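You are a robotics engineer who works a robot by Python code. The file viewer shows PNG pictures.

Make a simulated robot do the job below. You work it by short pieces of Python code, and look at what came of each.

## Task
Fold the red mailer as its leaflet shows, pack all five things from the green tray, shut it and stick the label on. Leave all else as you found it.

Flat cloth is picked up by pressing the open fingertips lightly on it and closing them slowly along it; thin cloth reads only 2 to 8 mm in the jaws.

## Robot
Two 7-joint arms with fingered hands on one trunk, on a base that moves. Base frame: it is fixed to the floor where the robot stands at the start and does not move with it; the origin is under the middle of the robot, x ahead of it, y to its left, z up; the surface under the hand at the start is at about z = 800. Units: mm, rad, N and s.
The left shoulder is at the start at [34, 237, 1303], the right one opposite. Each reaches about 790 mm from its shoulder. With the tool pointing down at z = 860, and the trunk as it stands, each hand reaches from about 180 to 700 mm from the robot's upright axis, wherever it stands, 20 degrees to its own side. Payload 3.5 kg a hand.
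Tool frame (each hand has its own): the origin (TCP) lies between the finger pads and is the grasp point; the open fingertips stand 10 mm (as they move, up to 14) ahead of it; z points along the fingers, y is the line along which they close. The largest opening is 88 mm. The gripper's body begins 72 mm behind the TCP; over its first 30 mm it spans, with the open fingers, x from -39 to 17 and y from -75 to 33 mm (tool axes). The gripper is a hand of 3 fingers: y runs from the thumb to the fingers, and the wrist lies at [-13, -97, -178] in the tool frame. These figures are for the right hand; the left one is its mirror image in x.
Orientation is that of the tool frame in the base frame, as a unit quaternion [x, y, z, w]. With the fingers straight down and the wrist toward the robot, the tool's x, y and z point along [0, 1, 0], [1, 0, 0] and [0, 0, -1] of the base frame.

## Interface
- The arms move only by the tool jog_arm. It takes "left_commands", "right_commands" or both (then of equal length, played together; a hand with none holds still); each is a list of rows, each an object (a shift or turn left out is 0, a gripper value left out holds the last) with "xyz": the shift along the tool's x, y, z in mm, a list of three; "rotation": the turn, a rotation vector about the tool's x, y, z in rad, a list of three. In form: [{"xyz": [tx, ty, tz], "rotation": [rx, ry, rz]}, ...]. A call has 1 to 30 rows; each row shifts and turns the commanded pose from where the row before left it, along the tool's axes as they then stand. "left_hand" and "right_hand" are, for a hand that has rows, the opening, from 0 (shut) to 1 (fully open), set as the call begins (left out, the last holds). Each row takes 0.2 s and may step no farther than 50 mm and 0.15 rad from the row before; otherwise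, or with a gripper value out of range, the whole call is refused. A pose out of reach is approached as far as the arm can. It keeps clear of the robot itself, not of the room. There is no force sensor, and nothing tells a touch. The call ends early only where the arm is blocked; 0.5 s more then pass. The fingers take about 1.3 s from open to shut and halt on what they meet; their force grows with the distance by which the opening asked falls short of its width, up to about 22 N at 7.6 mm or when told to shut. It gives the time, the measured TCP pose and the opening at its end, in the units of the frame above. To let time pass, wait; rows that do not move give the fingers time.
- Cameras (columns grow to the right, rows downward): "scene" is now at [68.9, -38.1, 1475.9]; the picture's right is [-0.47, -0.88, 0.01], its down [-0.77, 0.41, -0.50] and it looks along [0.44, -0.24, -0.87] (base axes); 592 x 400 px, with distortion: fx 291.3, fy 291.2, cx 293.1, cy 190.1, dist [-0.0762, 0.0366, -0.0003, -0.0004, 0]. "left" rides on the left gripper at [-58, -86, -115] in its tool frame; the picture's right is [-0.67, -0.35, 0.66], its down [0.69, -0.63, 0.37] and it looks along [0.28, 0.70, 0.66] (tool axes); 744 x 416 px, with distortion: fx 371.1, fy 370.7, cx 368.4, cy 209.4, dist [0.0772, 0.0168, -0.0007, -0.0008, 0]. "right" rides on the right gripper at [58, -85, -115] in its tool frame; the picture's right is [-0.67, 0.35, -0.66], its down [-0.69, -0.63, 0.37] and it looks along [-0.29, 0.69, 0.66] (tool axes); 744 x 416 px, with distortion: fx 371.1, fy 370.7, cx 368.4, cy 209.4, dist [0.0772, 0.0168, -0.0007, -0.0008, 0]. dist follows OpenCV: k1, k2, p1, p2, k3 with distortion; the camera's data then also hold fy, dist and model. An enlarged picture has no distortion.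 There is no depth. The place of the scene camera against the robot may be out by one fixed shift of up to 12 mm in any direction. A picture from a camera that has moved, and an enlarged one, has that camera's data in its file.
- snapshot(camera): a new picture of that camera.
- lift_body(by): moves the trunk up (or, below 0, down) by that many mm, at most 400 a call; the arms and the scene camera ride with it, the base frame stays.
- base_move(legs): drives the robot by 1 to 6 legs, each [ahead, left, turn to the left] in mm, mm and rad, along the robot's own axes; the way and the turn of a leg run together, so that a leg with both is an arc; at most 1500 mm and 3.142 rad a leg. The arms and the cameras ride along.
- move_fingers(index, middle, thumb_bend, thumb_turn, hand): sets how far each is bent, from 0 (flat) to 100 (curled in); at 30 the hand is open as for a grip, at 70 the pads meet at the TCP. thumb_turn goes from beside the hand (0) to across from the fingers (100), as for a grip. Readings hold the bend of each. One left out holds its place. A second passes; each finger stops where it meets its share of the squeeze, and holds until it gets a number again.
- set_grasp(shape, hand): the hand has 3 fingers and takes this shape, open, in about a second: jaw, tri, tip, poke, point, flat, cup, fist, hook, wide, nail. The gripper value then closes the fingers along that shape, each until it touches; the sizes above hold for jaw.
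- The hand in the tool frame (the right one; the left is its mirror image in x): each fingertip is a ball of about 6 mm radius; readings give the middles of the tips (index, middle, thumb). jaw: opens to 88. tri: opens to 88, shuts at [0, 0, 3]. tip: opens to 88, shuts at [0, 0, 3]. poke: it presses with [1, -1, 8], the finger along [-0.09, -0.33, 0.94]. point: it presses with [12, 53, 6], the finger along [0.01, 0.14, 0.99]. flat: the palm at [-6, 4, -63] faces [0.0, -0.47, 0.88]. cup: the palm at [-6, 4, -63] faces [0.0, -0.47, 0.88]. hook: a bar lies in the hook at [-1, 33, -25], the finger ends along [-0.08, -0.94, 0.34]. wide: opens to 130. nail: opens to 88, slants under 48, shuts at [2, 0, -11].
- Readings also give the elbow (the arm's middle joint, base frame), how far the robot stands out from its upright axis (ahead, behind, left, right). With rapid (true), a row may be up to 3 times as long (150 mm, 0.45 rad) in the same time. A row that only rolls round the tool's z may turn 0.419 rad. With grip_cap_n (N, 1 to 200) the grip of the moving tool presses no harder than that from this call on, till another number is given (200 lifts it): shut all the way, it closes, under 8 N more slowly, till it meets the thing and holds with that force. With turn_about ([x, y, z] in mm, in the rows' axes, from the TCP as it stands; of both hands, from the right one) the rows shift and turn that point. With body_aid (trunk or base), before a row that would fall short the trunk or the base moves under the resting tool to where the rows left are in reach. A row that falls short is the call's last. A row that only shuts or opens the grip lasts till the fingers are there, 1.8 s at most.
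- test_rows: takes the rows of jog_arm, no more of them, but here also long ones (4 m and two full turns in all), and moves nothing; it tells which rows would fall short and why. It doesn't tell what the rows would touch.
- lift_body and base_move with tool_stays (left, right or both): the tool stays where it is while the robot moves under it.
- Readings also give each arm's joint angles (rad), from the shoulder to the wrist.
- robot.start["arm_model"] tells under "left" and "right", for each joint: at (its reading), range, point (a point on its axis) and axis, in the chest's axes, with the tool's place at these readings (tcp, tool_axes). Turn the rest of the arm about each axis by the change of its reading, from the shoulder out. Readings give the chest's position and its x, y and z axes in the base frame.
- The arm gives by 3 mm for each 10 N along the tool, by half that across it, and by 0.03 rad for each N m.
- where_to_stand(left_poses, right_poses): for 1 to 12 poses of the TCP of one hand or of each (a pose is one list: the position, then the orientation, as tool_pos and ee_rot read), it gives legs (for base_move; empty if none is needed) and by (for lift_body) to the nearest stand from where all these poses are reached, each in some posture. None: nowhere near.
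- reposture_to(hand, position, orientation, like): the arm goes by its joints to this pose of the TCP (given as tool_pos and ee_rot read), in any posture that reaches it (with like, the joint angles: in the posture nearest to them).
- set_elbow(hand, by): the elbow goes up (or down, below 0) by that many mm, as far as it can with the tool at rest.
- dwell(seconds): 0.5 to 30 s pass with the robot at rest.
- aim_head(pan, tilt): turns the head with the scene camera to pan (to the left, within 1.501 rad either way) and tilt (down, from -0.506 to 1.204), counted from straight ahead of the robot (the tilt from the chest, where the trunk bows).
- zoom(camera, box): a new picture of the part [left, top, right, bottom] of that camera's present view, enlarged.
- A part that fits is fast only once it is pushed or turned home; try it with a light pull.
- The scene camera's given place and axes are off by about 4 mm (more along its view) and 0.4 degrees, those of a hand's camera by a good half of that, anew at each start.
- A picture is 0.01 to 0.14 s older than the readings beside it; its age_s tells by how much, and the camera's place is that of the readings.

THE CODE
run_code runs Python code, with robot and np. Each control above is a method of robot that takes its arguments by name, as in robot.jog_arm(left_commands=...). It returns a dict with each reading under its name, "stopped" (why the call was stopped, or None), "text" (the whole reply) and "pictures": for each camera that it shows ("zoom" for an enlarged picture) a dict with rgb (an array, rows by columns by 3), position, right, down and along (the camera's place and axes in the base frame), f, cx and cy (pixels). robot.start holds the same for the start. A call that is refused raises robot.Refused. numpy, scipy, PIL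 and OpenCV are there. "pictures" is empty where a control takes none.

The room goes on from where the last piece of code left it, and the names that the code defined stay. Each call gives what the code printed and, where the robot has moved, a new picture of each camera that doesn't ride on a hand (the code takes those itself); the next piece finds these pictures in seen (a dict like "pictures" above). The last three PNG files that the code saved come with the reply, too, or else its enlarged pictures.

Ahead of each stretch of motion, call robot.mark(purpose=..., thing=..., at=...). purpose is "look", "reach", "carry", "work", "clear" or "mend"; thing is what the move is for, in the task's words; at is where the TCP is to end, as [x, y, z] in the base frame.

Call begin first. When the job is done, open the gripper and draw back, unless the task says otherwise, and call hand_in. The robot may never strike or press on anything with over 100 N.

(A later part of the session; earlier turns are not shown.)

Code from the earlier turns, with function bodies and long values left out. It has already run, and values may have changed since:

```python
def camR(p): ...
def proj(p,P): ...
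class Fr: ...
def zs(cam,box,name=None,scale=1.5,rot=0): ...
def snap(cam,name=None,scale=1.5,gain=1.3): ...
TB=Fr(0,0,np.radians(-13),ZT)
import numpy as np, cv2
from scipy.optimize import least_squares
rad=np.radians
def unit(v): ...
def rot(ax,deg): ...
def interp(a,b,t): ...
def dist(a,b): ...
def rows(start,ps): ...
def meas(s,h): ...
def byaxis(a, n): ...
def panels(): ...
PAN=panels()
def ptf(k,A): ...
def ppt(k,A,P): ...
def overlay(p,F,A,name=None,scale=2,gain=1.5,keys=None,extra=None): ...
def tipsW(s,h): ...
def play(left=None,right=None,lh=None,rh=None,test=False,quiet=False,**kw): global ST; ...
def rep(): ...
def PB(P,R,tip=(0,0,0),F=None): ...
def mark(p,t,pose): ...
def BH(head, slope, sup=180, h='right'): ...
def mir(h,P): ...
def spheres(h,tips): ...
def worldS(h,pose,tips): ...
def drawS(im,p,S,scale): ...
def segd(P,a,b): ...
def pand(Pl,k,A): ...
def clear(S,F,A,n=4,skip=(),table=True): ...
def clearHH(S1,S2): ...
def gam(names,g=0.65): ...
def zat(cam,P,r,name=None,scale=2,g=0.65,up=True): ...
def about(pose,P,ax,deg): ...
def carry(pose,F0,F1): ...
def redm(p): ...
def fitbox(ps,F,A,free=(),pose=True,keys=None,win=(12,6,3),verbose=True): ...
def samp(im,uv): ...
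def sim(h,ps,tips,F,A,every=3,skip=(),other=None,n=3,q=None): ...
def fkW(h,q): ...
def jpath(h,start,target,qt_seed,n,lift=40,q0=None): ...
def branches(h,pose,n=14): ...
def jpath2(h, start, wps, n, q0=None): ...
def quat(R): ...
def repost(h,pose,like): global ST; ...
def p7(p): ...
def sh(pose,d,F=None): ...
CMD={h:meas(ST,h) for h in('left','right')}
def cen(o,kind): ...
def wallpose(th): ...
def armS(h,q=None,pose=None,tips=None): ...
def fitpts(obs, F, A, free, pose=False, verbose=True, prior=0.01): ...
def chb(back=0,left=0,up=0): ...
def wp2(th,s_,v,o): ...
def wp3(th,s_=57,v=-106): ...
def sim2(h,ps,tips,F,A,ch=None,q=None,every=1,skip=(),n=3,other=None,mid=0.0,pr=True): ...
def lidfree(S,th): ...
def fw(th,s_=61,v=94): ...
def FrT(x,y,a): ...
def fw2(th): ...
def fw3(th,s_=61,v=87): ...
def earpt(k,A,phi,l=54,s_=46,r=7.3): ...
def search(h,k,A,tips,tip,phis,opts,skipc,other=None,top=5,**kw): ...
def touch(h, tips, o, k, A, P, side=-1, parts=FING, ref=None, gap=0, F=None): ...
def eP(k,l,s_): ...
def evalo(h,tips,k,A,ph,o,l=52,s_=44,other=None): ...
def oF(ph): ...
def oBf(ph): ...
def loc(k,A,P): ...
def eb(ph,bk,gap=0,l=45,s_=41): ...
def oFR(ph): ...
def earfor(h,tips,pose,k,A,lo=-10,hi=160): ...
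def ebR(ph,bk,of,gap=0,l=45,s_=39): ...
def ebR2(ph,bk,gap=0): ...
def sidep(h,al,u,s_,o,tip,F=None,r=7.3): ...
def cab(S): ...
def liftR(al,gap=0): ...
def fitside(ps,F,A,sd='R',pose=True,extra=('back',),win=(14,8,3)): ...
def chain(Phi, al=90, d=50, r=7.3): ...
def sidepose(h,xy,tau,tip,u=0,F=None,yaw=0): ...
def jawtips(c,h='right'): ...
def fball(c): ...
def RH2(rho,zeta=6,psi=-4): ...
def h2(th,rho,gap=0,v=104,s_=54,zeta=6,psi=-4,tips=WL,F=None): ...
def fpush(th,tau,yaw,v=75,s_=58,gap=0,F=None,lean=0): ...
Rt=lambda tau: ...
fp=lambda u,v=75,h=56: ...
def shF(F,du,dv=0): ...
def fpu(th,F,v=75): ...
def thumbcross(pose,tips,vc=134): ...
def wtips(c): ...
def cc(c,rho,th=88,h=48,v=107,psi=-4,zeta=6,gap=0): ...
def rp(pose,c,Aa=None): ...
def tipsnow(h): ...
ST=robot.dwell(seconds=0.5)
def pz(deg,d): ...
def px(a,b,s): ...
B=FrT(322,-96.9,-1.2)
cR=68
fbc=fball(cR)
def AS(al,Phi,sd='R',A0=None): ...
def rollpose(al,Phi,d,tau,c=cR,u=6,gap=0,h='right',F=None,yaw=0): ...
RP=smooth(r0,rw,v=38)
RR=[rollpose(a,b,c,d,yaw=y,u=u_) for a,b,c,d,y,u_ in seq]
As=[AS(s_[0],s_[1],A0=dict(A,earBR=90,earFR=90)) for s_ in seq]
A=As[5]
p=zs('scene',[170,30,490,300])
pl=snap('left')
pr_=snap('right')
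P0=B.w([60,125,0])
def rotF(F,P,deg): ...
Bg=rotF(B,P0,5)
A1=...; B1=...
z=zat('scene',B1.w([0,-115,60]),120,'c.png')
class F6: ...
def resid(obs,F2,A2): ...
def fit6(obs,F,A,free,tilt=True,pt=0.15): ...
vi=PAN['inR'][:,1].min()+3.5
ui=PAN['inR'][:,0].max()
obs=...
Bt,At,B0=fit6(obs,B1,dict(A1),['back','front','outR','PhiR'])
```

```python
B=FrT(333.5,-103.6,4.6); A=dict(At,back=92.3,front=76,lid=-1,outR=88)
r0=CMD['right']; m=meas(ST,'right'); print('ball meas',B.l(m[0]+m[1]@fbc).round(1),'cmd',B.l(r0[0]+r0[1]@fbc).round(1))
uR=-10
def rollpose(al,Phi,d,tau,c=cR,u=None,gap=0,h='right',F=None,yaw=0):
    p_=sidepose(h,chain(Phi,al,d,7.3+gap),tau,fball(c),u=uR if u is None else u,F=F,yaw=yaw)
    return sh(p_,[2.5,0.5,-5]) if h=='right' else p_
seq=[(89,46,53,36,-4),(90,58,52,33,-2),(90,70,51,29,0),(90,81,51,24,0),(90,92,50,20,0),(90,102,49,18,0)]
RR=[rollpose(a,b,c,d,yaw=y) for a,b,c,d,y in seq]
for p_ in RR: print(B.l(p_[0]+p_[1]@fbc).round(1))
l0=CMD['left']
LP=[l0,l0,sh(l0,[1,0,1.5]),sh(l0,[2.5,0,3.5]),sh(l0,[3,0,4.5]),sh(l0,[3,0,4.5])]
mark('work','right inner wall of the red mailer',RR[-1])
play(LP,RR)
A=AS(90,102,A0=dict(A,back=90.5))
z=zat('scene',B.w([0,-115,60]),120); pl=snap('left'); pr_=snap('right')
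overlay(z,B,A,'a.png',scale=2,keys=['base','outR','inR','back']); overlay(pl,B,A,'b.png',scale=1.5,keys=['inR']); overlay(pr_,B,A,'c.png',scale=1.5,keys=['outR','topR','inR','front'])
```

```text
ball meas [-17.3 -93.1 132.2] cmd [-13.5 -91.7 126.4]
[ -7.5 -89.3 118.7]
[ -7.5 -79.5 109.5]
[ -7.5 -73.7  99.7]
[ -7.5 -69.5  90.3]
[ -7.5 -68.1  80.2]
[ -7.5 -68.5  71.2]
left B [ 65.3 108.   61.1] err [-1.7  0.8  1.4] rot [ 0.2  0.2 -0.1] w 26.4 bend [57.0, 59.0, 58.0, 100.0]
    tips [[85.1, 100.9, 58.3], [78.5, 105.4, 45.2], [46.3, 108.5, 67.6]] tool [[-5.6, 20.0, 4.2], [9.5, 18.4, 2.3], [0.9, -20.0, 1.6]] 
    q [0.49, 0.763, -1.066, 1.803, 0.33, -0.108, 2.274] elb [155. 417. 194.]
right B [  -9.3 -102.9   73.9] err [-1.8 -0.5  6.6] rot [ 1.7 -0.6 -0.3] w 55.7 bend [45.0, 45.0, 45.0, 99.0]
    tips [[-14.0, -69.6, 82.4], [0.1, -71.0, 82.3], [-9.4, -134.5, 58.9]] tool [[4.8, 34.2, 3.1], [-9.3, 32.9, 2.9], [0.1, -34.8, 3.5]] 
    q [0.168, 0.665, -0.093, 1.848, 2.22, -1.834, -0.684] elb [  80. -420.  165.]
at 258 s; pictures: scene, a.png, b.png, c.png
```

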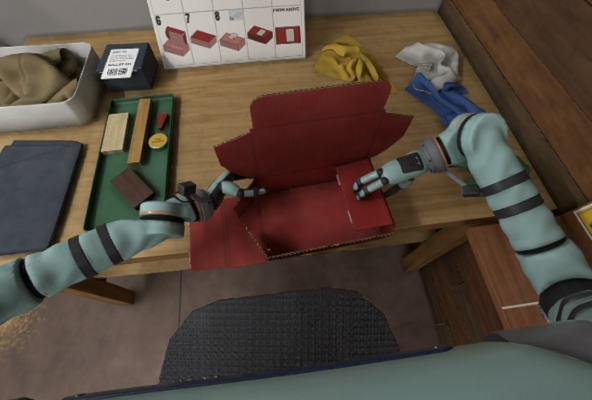

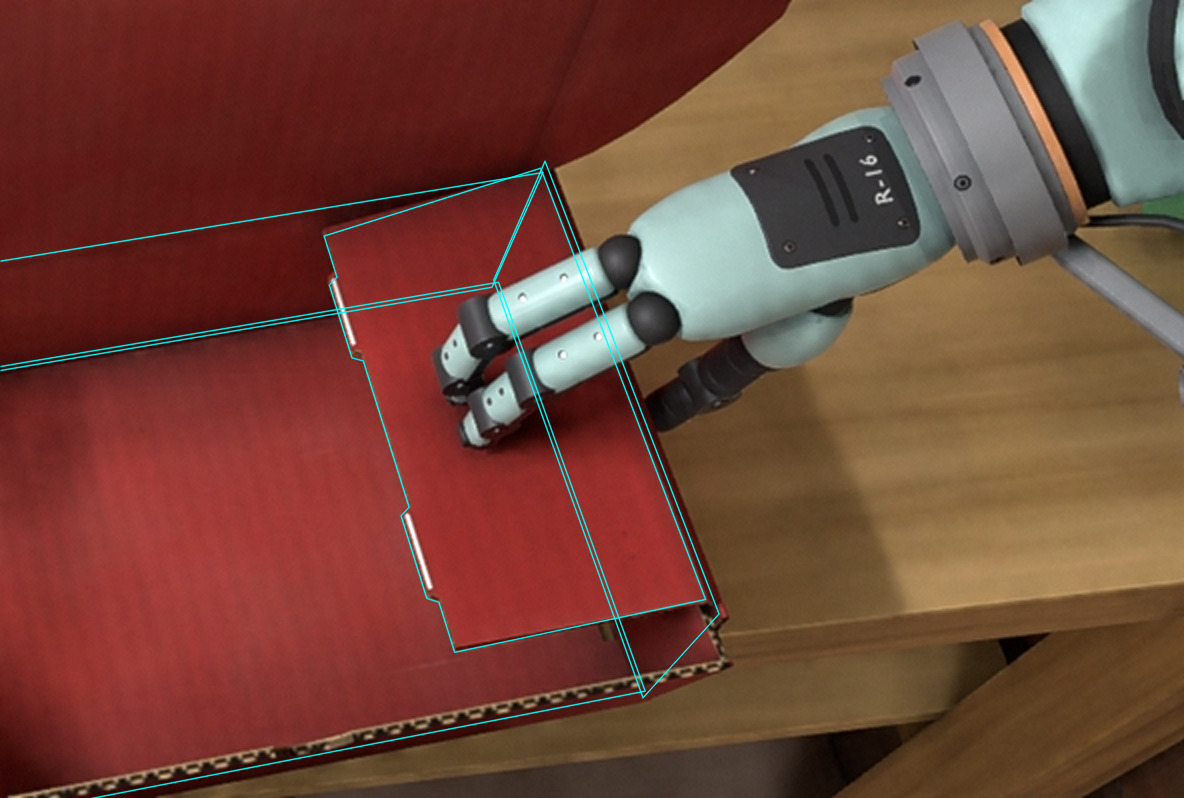

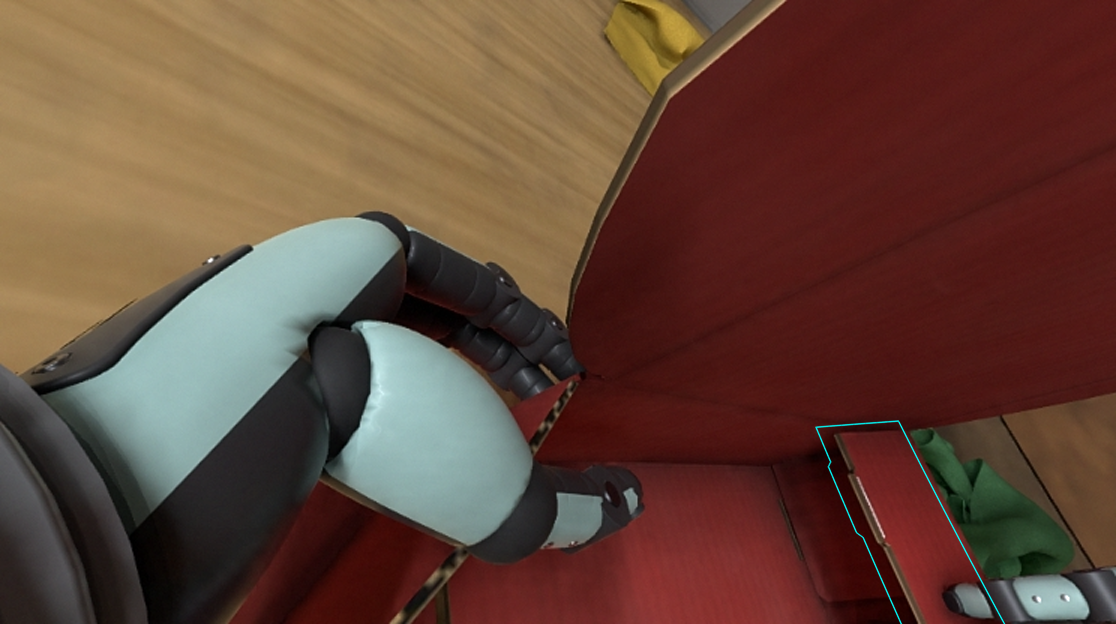

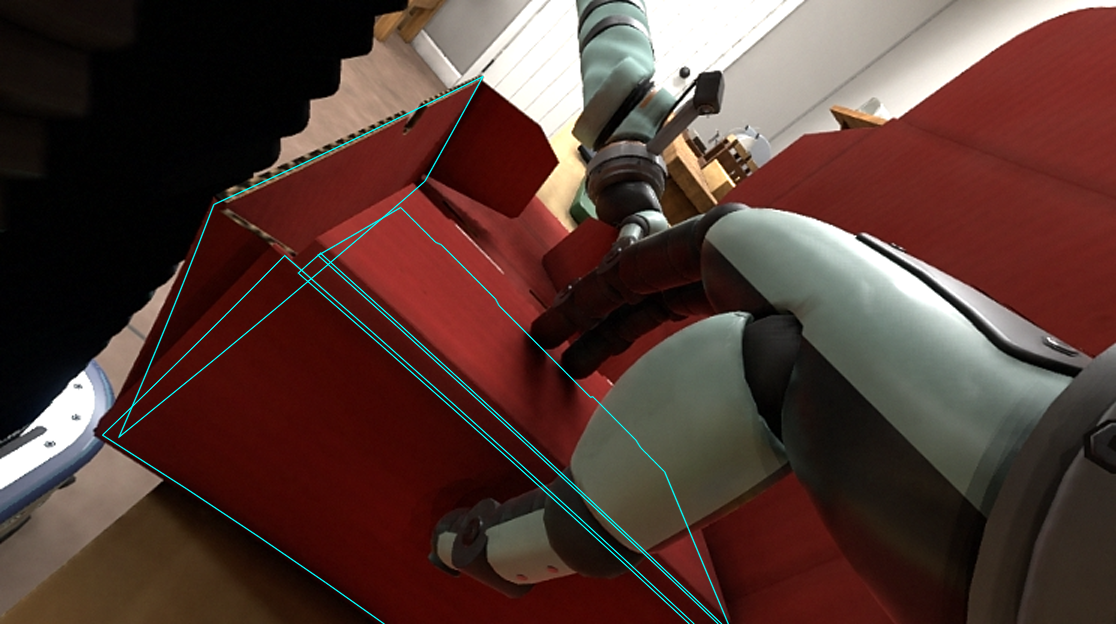

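```python
def rollc(Phi,d,tau,cfix=None,h='right',F=None,u=None,xt=-8.0):
    xy=chain(Phi,90,d); c=(xy[0]-xt)/np.cos(rad(tau))
    for _ in range(3):
        fb_=fball(c); T=np.array(jawtips(c)[2]); dv=(fb_[1]-T[1])*np.cos(rad(tau))+(fb_[2]-T[2])*np.sin(rad(tau)); c+=(xy[0]-xt-dv)
    p_=sidepose(h,xy,tau,fball(c),u=uR if u is None else u,F=F)
    return (sh(p_,[2,0.5,-5.5]) if h=='right' else p_),c
for a in((108,49,16),(118,48,13),(128,47,9),(138,46,6),(148,45,3),(157,44,1),(165,43,0),(173,42,0),(180,42,0)):
    p_,c=rollc(*a); print(a,round(c,1),B.l(p_[0]).round(1),clear(worldS('right',sh(p_,[-2,-.5,5.5]),jawtips(c)),B,AS(90,a[0]),3,skip=('indexT','middleT','thumbT')))
S1=[rollc(*a) for a in((108,49,16),(118,48,13),(128,47,9))]
play(None,[s_[0] for s_ in S1],rh=float((S1[-1][1]-13)/87))
S2=[rollc(*a) for a in((138,46,6),(148,45,3),(157,44,1))]
play(None,[s_[0] for s_ in S2],rh=float((S2[-1][1]-13)/87))
A=AS(90,157)
z=zat('scene',B.w([0,-115,60]),120); pl=snap('left'); pr_=snap('right')
overlay(z,B,A,'a.png',scale=2,keys=['base','outR','inR','back']); overlay(pl,B,A,'b.png',scale=1.5,keys=['inR']); overlay(pr_,B,A,'c.png',scale=1.5,keys=['outR','topR','inR','front'])
```

```text
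(108, 49, 16) 63.9 [  -8.  -100.9   63.2] [('outR:thumb2', 2), ('topR:thumb2', 5), ('earFR:thumb2', 7)]
(118, 48, 13) 60.5 [  -8. -102.   57.] [('outR:thumb2', 2), ('topR:thumb2', 5), ('earFR:thumb2', 6)]
(128, 47, 9) 55.9 [  -8.  -103.6   51.9] [('outR:thumb2', 2), ('topR:thumb2', 5), ('earFR:thumb2', 5)]
(138, 46, 6) 50.7 [  -8.  -105.8   46.9] [('outR:thumb2', 2), ('topR:thumb2', 5), ('earFR:thumb2', 5)]
(148, 45, 3) 44.7 [  -8.  -108.5   42.7] [('outR:thumb2', 1), ('earFR:thumb2', 5), ('topR:thumb2', 5)]
(157, 44, 1) 38.8 [  -8.  -111.3   39.3] [('outR:thumb2', 1), ('earFR:thumb2', 4), ('inR:index2', 5)]
(165, 43, 0) 33.3 [  -8.  -114.    36.8] [('outR:thumb2', 2), ('earFR:thumb2', 4), ('inR:index2', 5)]
(173, 42, 0) 27.6 [  -8.  -116.8   34.8] [('outR:thumb2', 2), ('inR:index2', 4), ('earFR:thumb2', 5)]
(180, 42, 0) 22.6 [  -8.  -119.3   32.8] [('outR:thumb2', 2), ('inR:index2', 4), ('inR:middle2', 4)]
left B [ 65.  108.2  61.1] err [-2.   1.   1.4] rot [-0.1  0.2 -0. ] w 27.0 bend [57.0, 58.0, 58.0, 100.0]
    tips [[84.8, 101.2, 58.3], [80.1, 105.0, 44.5], [45.1, 107.7, 68.8]] tool [[-5.6, 20.0, 4.2], [9.4, 20.4, 2.7], [-0.1, -21.2, 2.7]] 
    q [0.49, 0.761, -1.068, 1.801, 0.33, -0.105, 2.274] elb [158. 415. 193.]
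right B [  -8.6 -103.4   59. ] err [-0.6  0.2  7.1] rot [ 1.2 -0.7 -0.5] w 43.9 bend [50.0, 48.0, 50.0, 100.0]
    tips [[-12.9, -75.1, 61.0], [0.5, -73.4, 61.8], [-8.8, -129.2, 51.4]] tool [[4.5, 28.2, 3.0], [-8.9, 30.1, 2.7], [0.0, -26.7, 2.9]] 
    q [0.187, 0.681, -0.155, 1.904, 2.056, -1.824, -0.604] elb [  82. -423.  171.]
left B [ 65.3 107.9  59.9] err [-1.7  0.7  0.2] rot [-0.1  0.2 -0. ] w 27.0 bend [57.0, 57.0, 58.0, 100.0]
    tips [[85.1, 100.8, 57.1], [79.2, 104.2, 42.5], [45.9, 107.0, 66.7]] tool [[-5.6, 20.0, 4.2], [10.5, 19.7, 3.4], [0.5, -20.3, 3.1]] 
    q [0.492, 0.759, -1.07, 1.796, 0.33, -0.103, 2.274] elb [158. 415. 193.]
right B [  -8.6 -106.2   54.6] err [-0.6  5.  15.3] rot [ 2.9 -1.2 -0.5] w 45.5 bend [47.0, 46.0, 51.0, 100.0]
    tips [[-13.0, -74.2, 53.5], [1.8, -73.2, 54.8], [-8.9, -130.3, 50.2]] tool [[4.7, 31.9, 3.2], [-10.1, 33.0, 2.3], [0.2, -24.3, 2.8]] 
    q [0.208, 0.703, -0.201, 1.937, 1.967, -1.831, -0.546] elb [  91. -426.  176.]
at 261 s; pictures: scene, a.png, b.png, c.png
```

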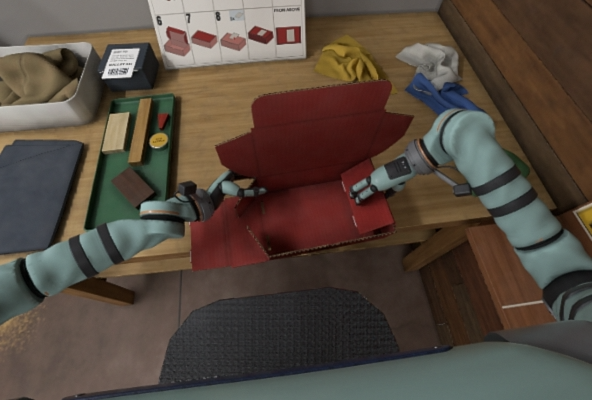

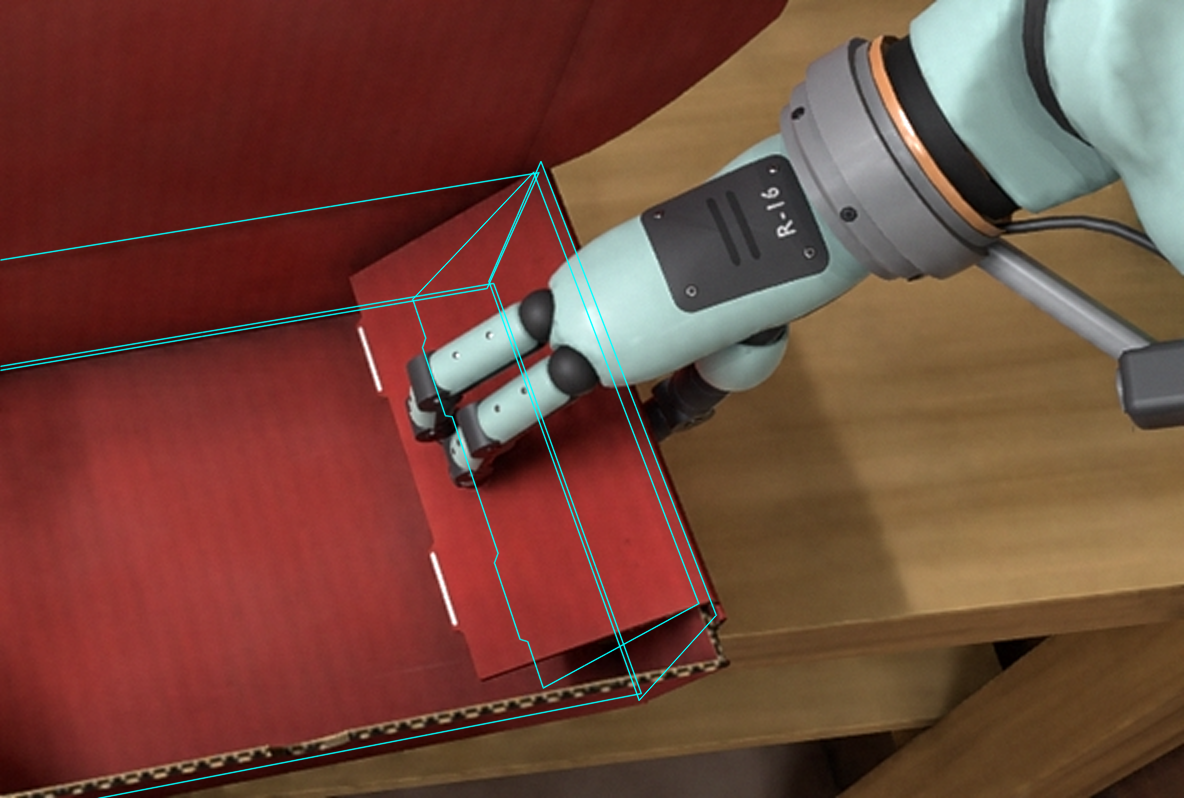

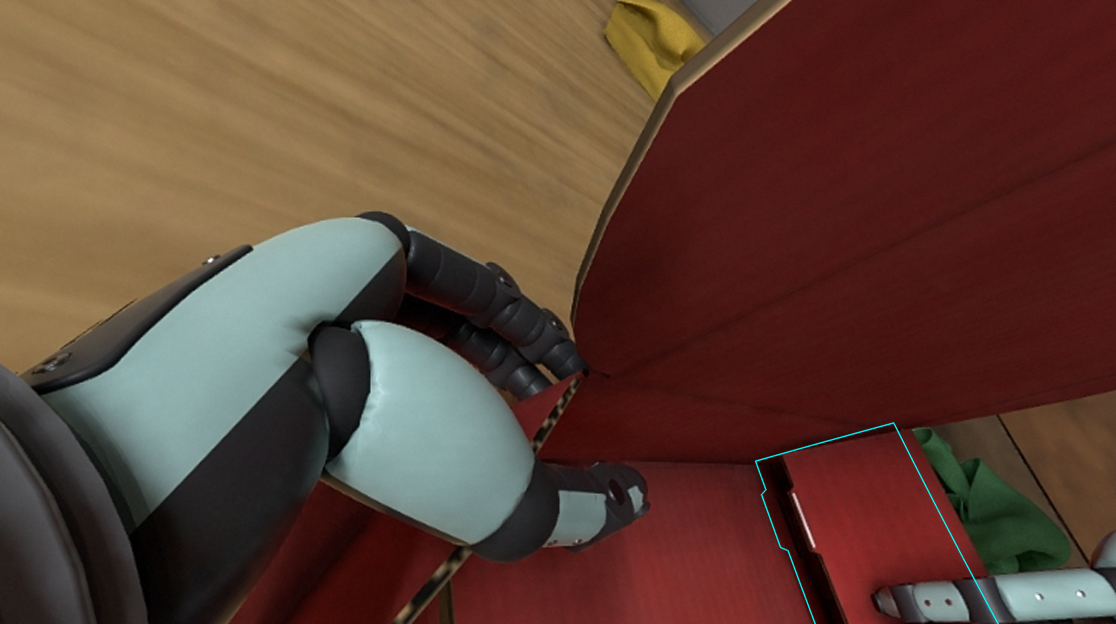

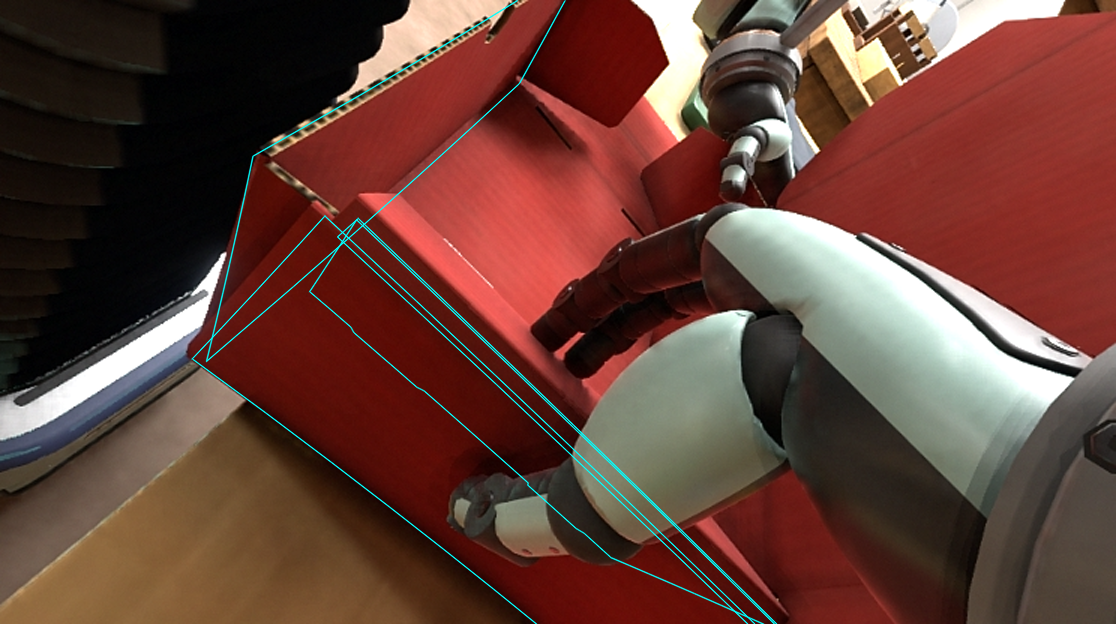

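```python
z1=zat('scene',B.w([-78,-118,72]),45,'a.png')
z2=zs('right',[140,70,320,210],'b.png',scale=1.5)
z3=zs('left',[480,240,680,380],'c.png',scale=1.5); gam(['c.png','b.png'])
```

```text
Traceback (most recent call last):
  File "code185", line 3, in <module>
    z3=zs('left',[480,240,680,380],'c.png',scale=1.5); gam(['c.png','b.png'])
                                                       ~~~^^^^^^^^^^^^^^^^^^^
  File "code24", line 4, in gam
    im=np.asarray(Image.open(n+'.png')).astype(float); Image.fromarray(np.clip(255*(im/255)**g,0,255).astype(np.uint8)).save(n+'.png')
                  ~~~~~~~~~~^^^^^^^^^^
FileNotFoundError: [Errno 2] No such file or directory: 'c.png.png'
at 263 s; pictures: a.png, b.png, c.png
```

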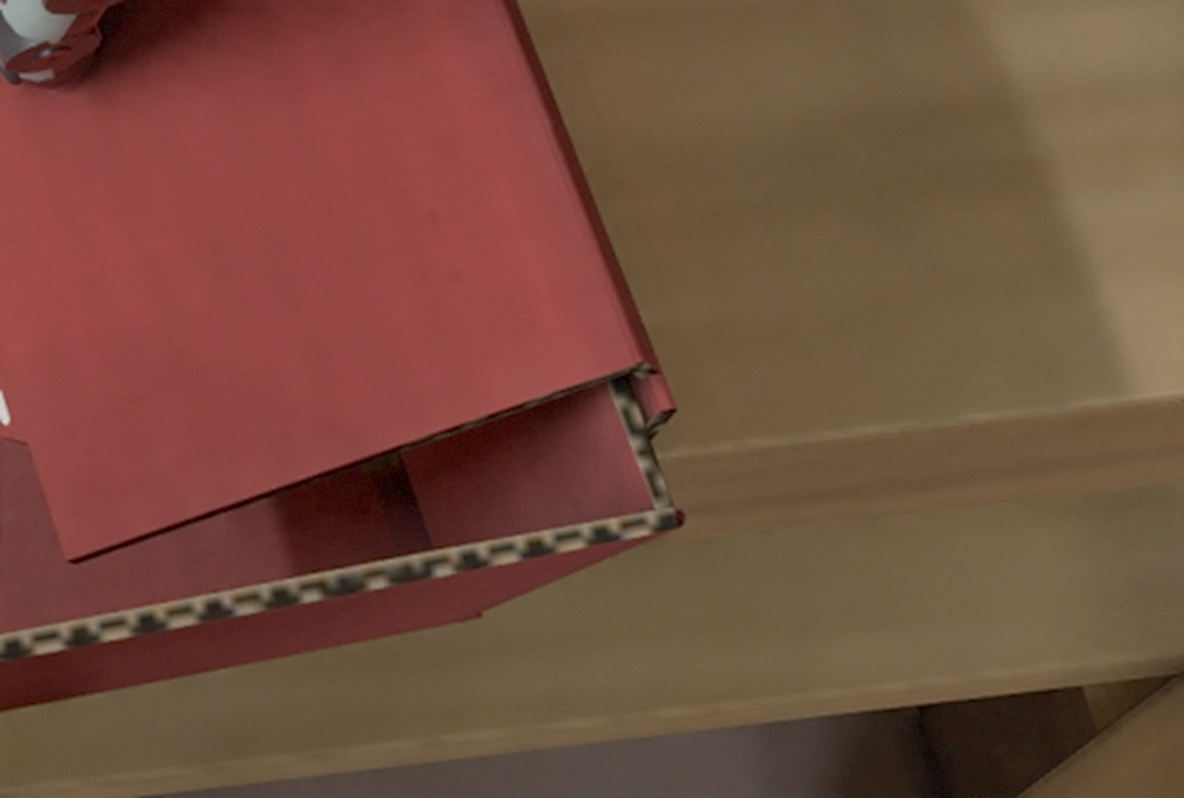

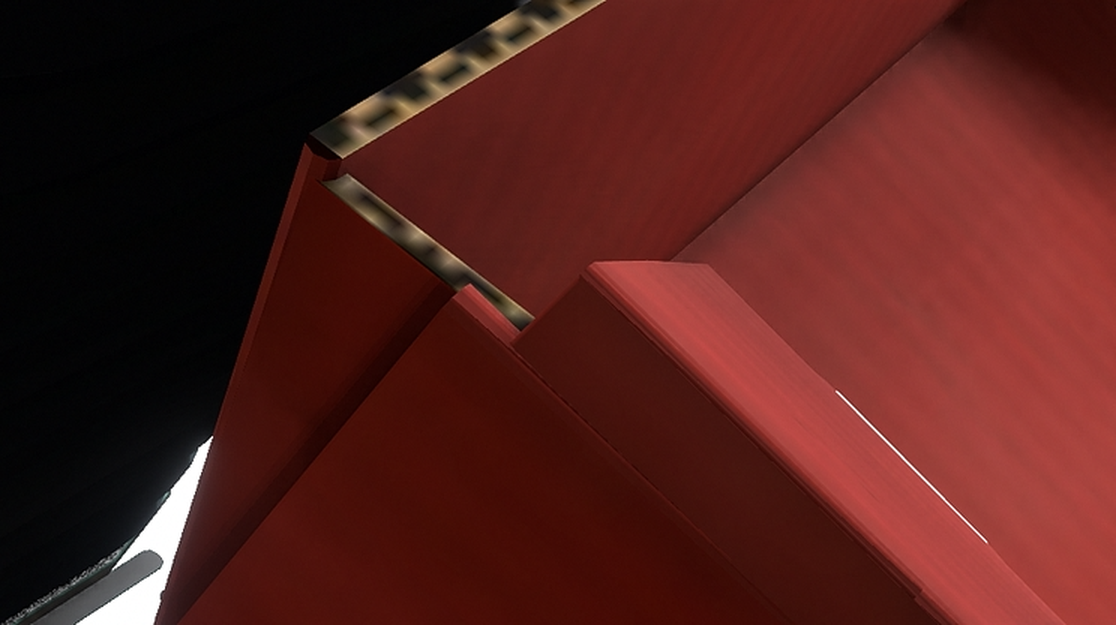

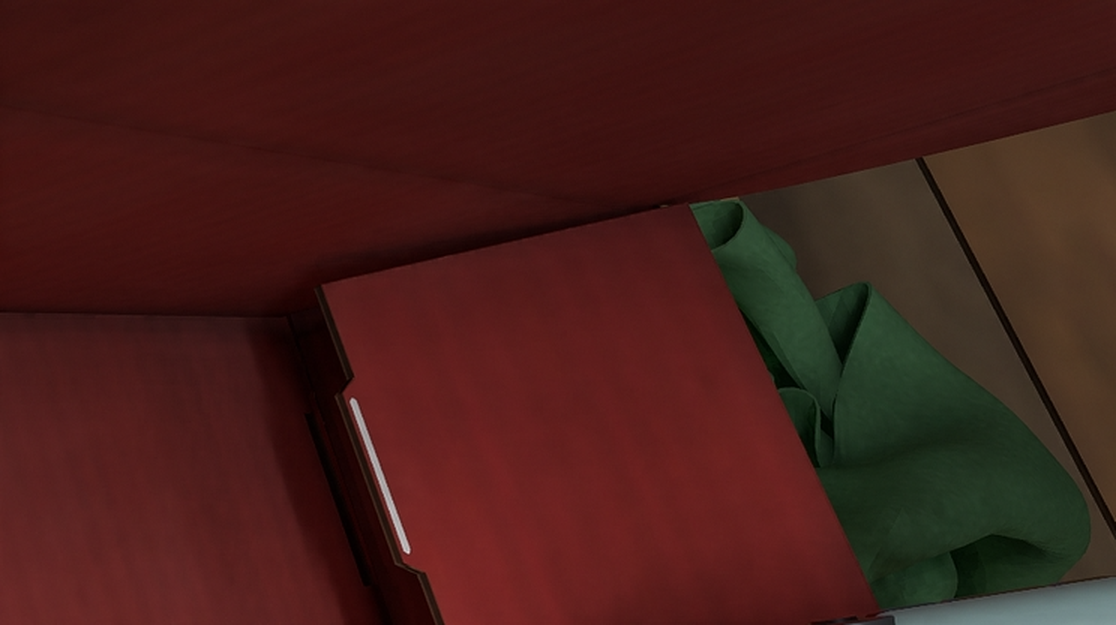

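```python
l0=CMD['left']
pb,cb=rollc(112,49,14)
r0=CMD['right']
mark('mend','right inner wall of the red mailer',pb)
play([l0,l0,sh(l0,[2,0,1.5]),sh(l0,[4.5,0,3.5])],[interp(r0,pb,.5),pb,pb,pb],rh=float((cb-13)/87))
z3=zs('left',[480,240,680,380],'c.png',scale=1.5); gam('c')
p=zs('scene',[170,30,490,300]); pl=snap('left')
B1,A1=fitbox([p,pl],B,dict(AS(90,112),back=89),free=('back','lid'),pose=True,keys=['outL','topL','inL','lid','flap','wingL','wingR'],win=(16,8,3))
z=zat('scene',B.w([70,-115,72]),45,'a.png')
```

```text
left B [ 71.8 107.4  64.3] err [0.3 0.2 1.1] rot [-0.  0. -0.] w 27.1 bend [57.0, 58.0, 57.0, 100.0]
    tips [[91.6, 100.4, 61.6], [86.8, 103.2, 48.3], [52.5, 106.5, 71.0]] tool [[-5.6, 20.0, 4.2], [8.8, 20.2, 3.7], [0.5, -20.3, 3.1]] 
    q [0.508, 0.77, -1.072, 1.803, 0.342, -0.106, 2.279] elb [159. 418. 196.]
right B [  -8.  -101.7   65.4] err [ 0.  -0.7  4.5] rot [ 1.2 -0.7 -0.6] w 51.7 bend [46.0, 47.0, 47.0, 100.0]
    tips [[-12.9, -69.5, 70.0], [1.9, -70.8, 70.6], [-8.4, -131.7, 54.2]] tool [[5.2, 32.2, 3.9], [-9.6, 31.2, 3.2], [0.2, -31.9, 3.0]] 
    q [0.175, 0.672, -0.126, 1.88, 2.133, -1.815, -0.651] elb [  81. -421.  164.]
fit n 197 med 0.58 TB [ 331.7 -103.2] ang 4.48 {'back': np.float64(86.2), 'lid': np.float64(-2.3)}
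at 266 s; pictures: scene, c.png, a.png
```

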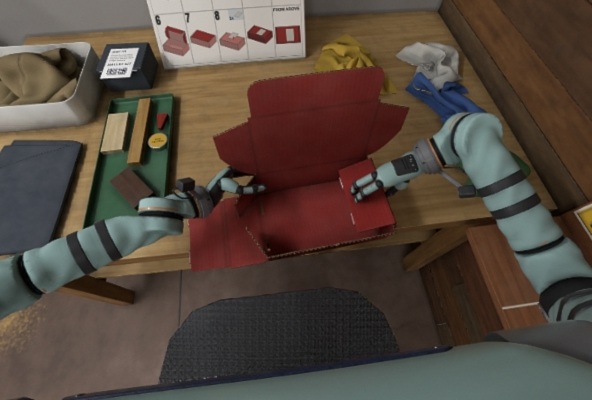

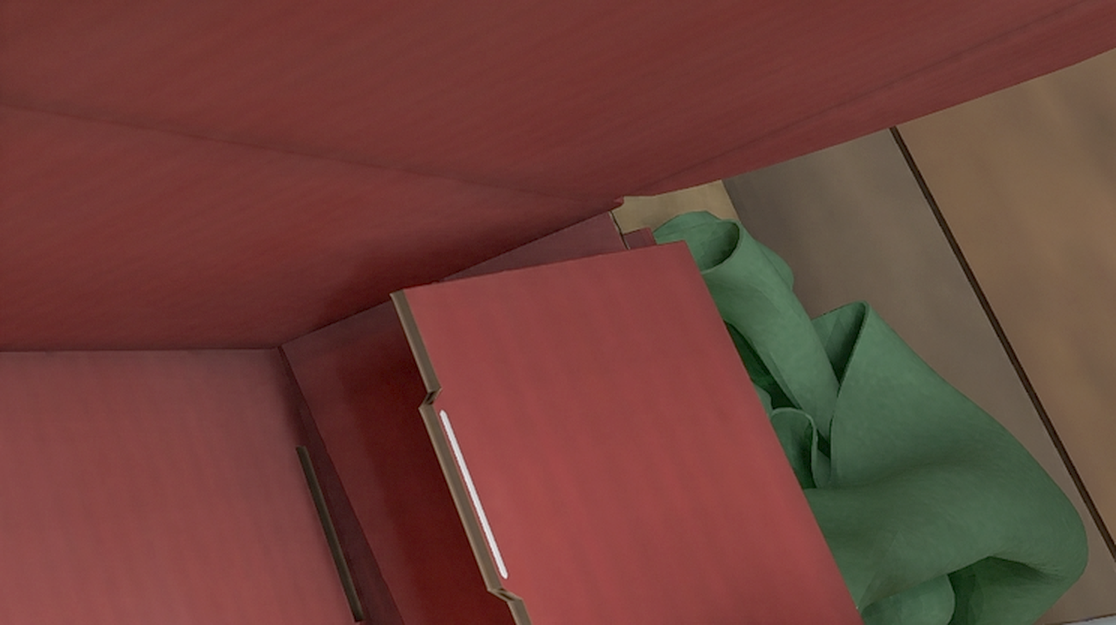

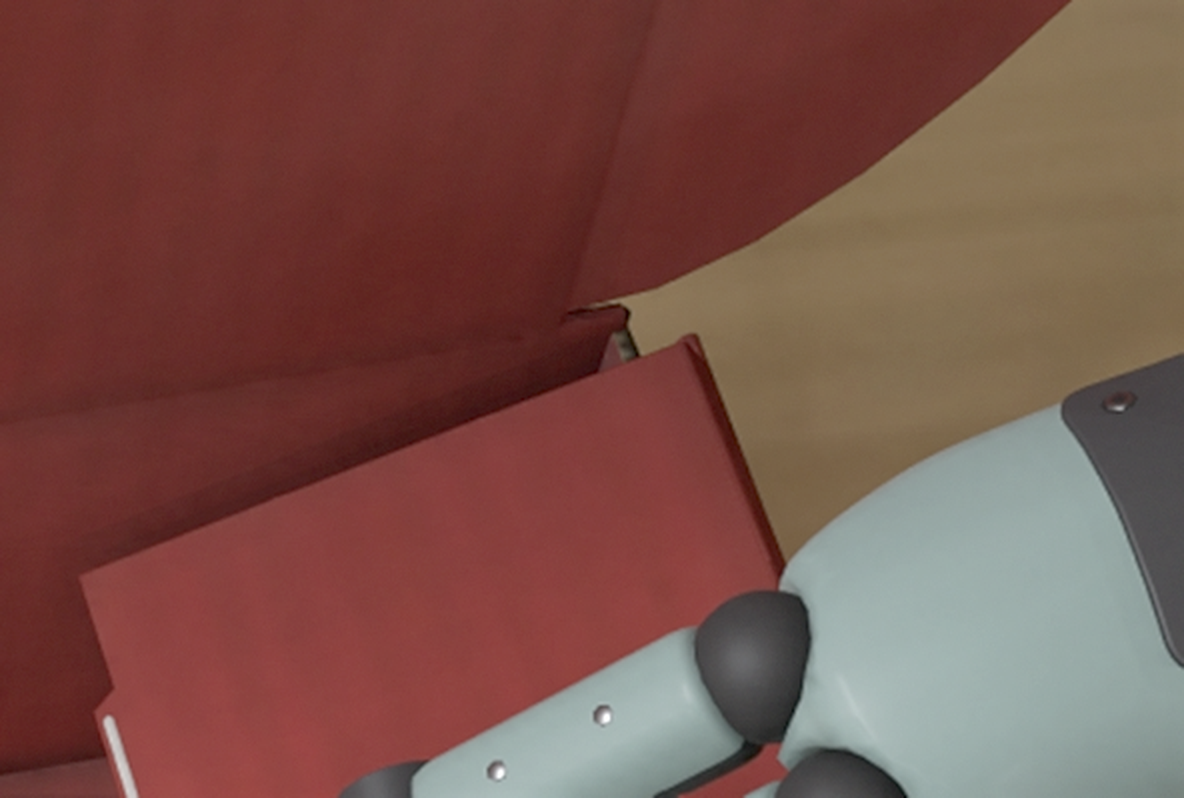

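```python
B=FrT(332,-103.0,4.5)
S1=[rollc(*a,xt=-6.8) for a in((122,48,11),(132,47,8),(140,46,5))]
mark('work','right inner wall of the red mailer',S1[-1][0])
play(None,[s_[0] for s_ in S1]+[S1[-1][0]],rh=float((S1[-1][1]-13)/87))
A=AS(90,140,A0=dict(A,back=86,lid=-2))
z=zat('scene',B.w([0,-115,60]),120,'a.png'); z2=zs('right',[140,50,340,210],'b.png',scale=1.5); z3=zs('left',[480,240,680,380],'c.png',scale=1.5); gam('bc')
```

```text
left B [ 72.9 107.1  64. ] err [0.2 0.5 0.8] rot [-0.1  0.1 -0.1] w 27.5 bend [57.0, 58.0, 57.0, 100.0]
    tips [[92.7, 100.1, 61.2], [87.9, 102.8, 47.9], [53.5, 105.7, 72.0]] tool [[-5.6, 20.0, 4.2], [8.8, 20.2, 3.7], [-0.7, -20.8, 3.5]] 
    q [0.508, 0.768, -1.072, 1.801, 0.34, -0.106, 2.279] elb [159. 418. 196.]
right B [  -9.7 -104.5   52.8] err [-1.7  1.1  6.7] rot [ 1.2 -1.  -0.4] w 42.8 bend [50.0, 49.0, 51.0, 100.0]
    tips [[-14.2, -77.4, 52.7], [-1.0, -74.7, 53.7], [-10.1, -131.6, 46.9]] tool [[4.7, 26.9, 2.9], [-8.5, 29.8, 2.5], [0.3, -27.5, 3.0]] 
    q [0.188, 0.679, -0.18, 1.936, 1.983, -1.836, -0.564] elb [  83. -424.  170.]
at 267 s; pictures: scene, a.png, b.png, c.png
```

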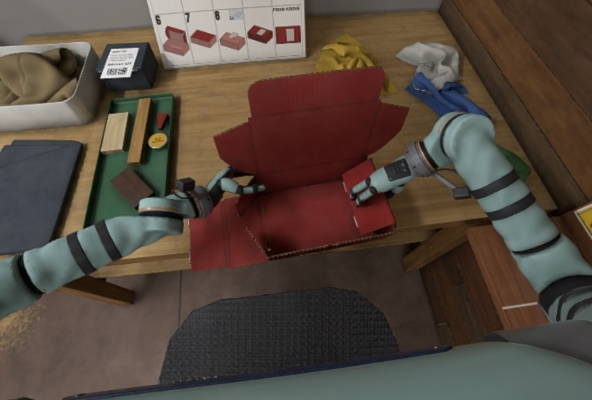

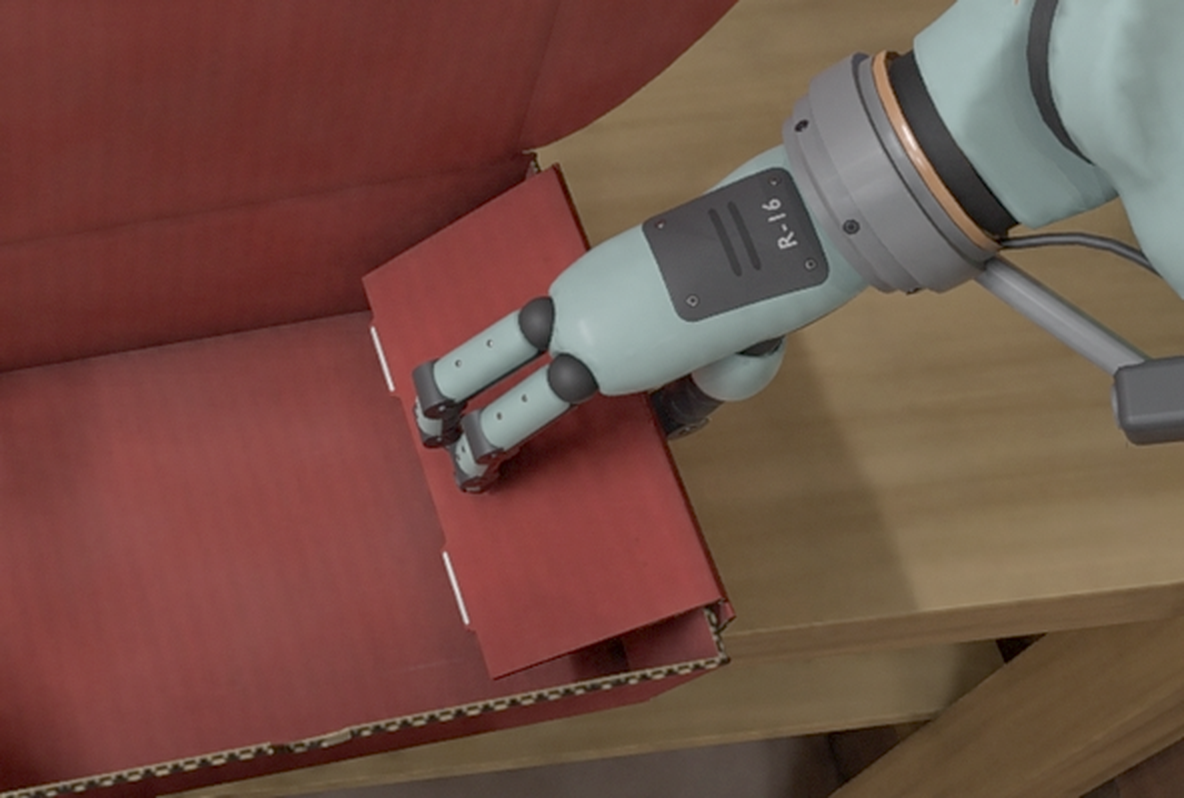

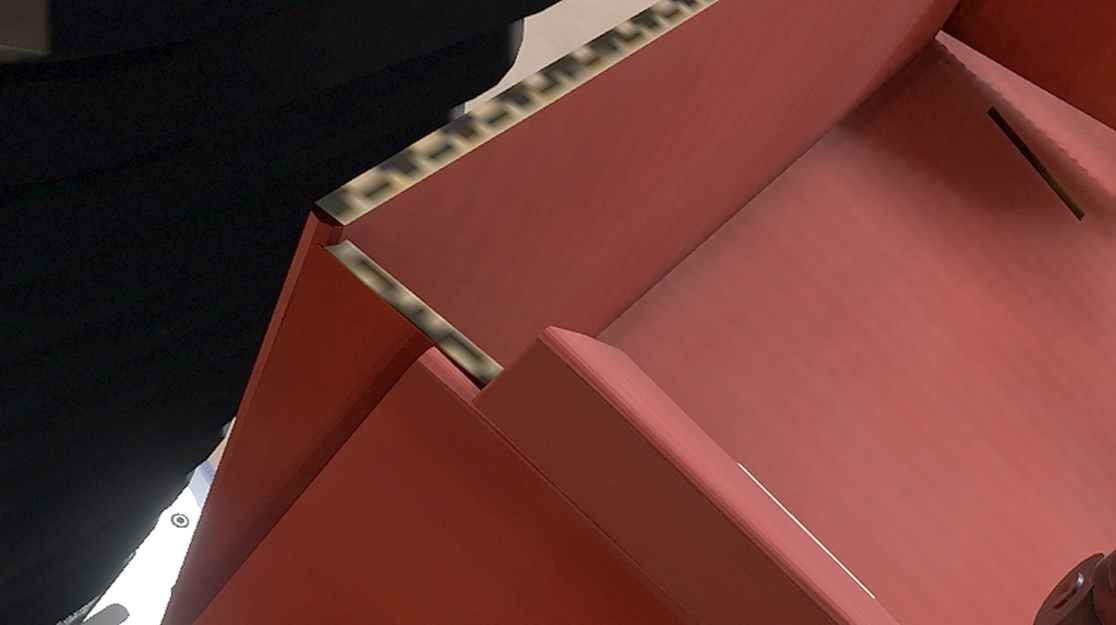

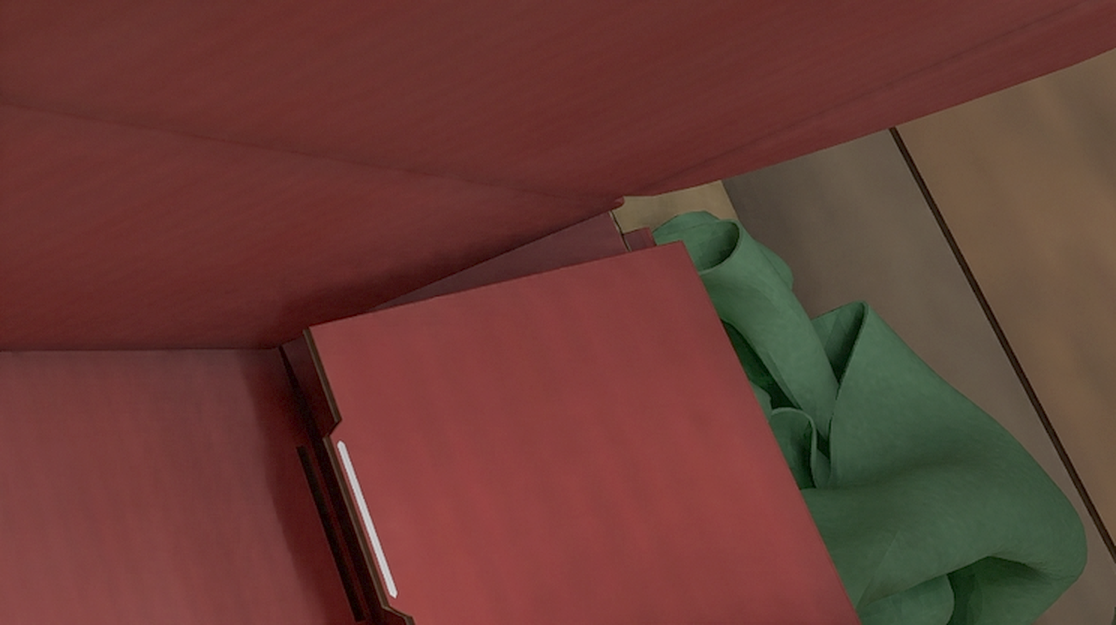

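```python
print(B.l(tipsnow('right')).round(0), S1[-1][1])
z=zat('scene',B.w([0,-115,60]),120,'a.png'); z2=zs('right',[140,50,340,210],'b.png',scale=1.5); z3=zs('left',[480,240,680,380],'c.png',scale=1.5); gam('bc')
print(z2['rgb'].shape,z3['rgb'].shape)
```

```text
[[ -13.  -78.   51.]
 [   1.  -76.   51.]
 [  -8. -132.   45.]] 48.45027210374784
(417, 744, 3) (417, 744, 3)
at 267 s; pictures: scene, a.png, b.png, c.png
```

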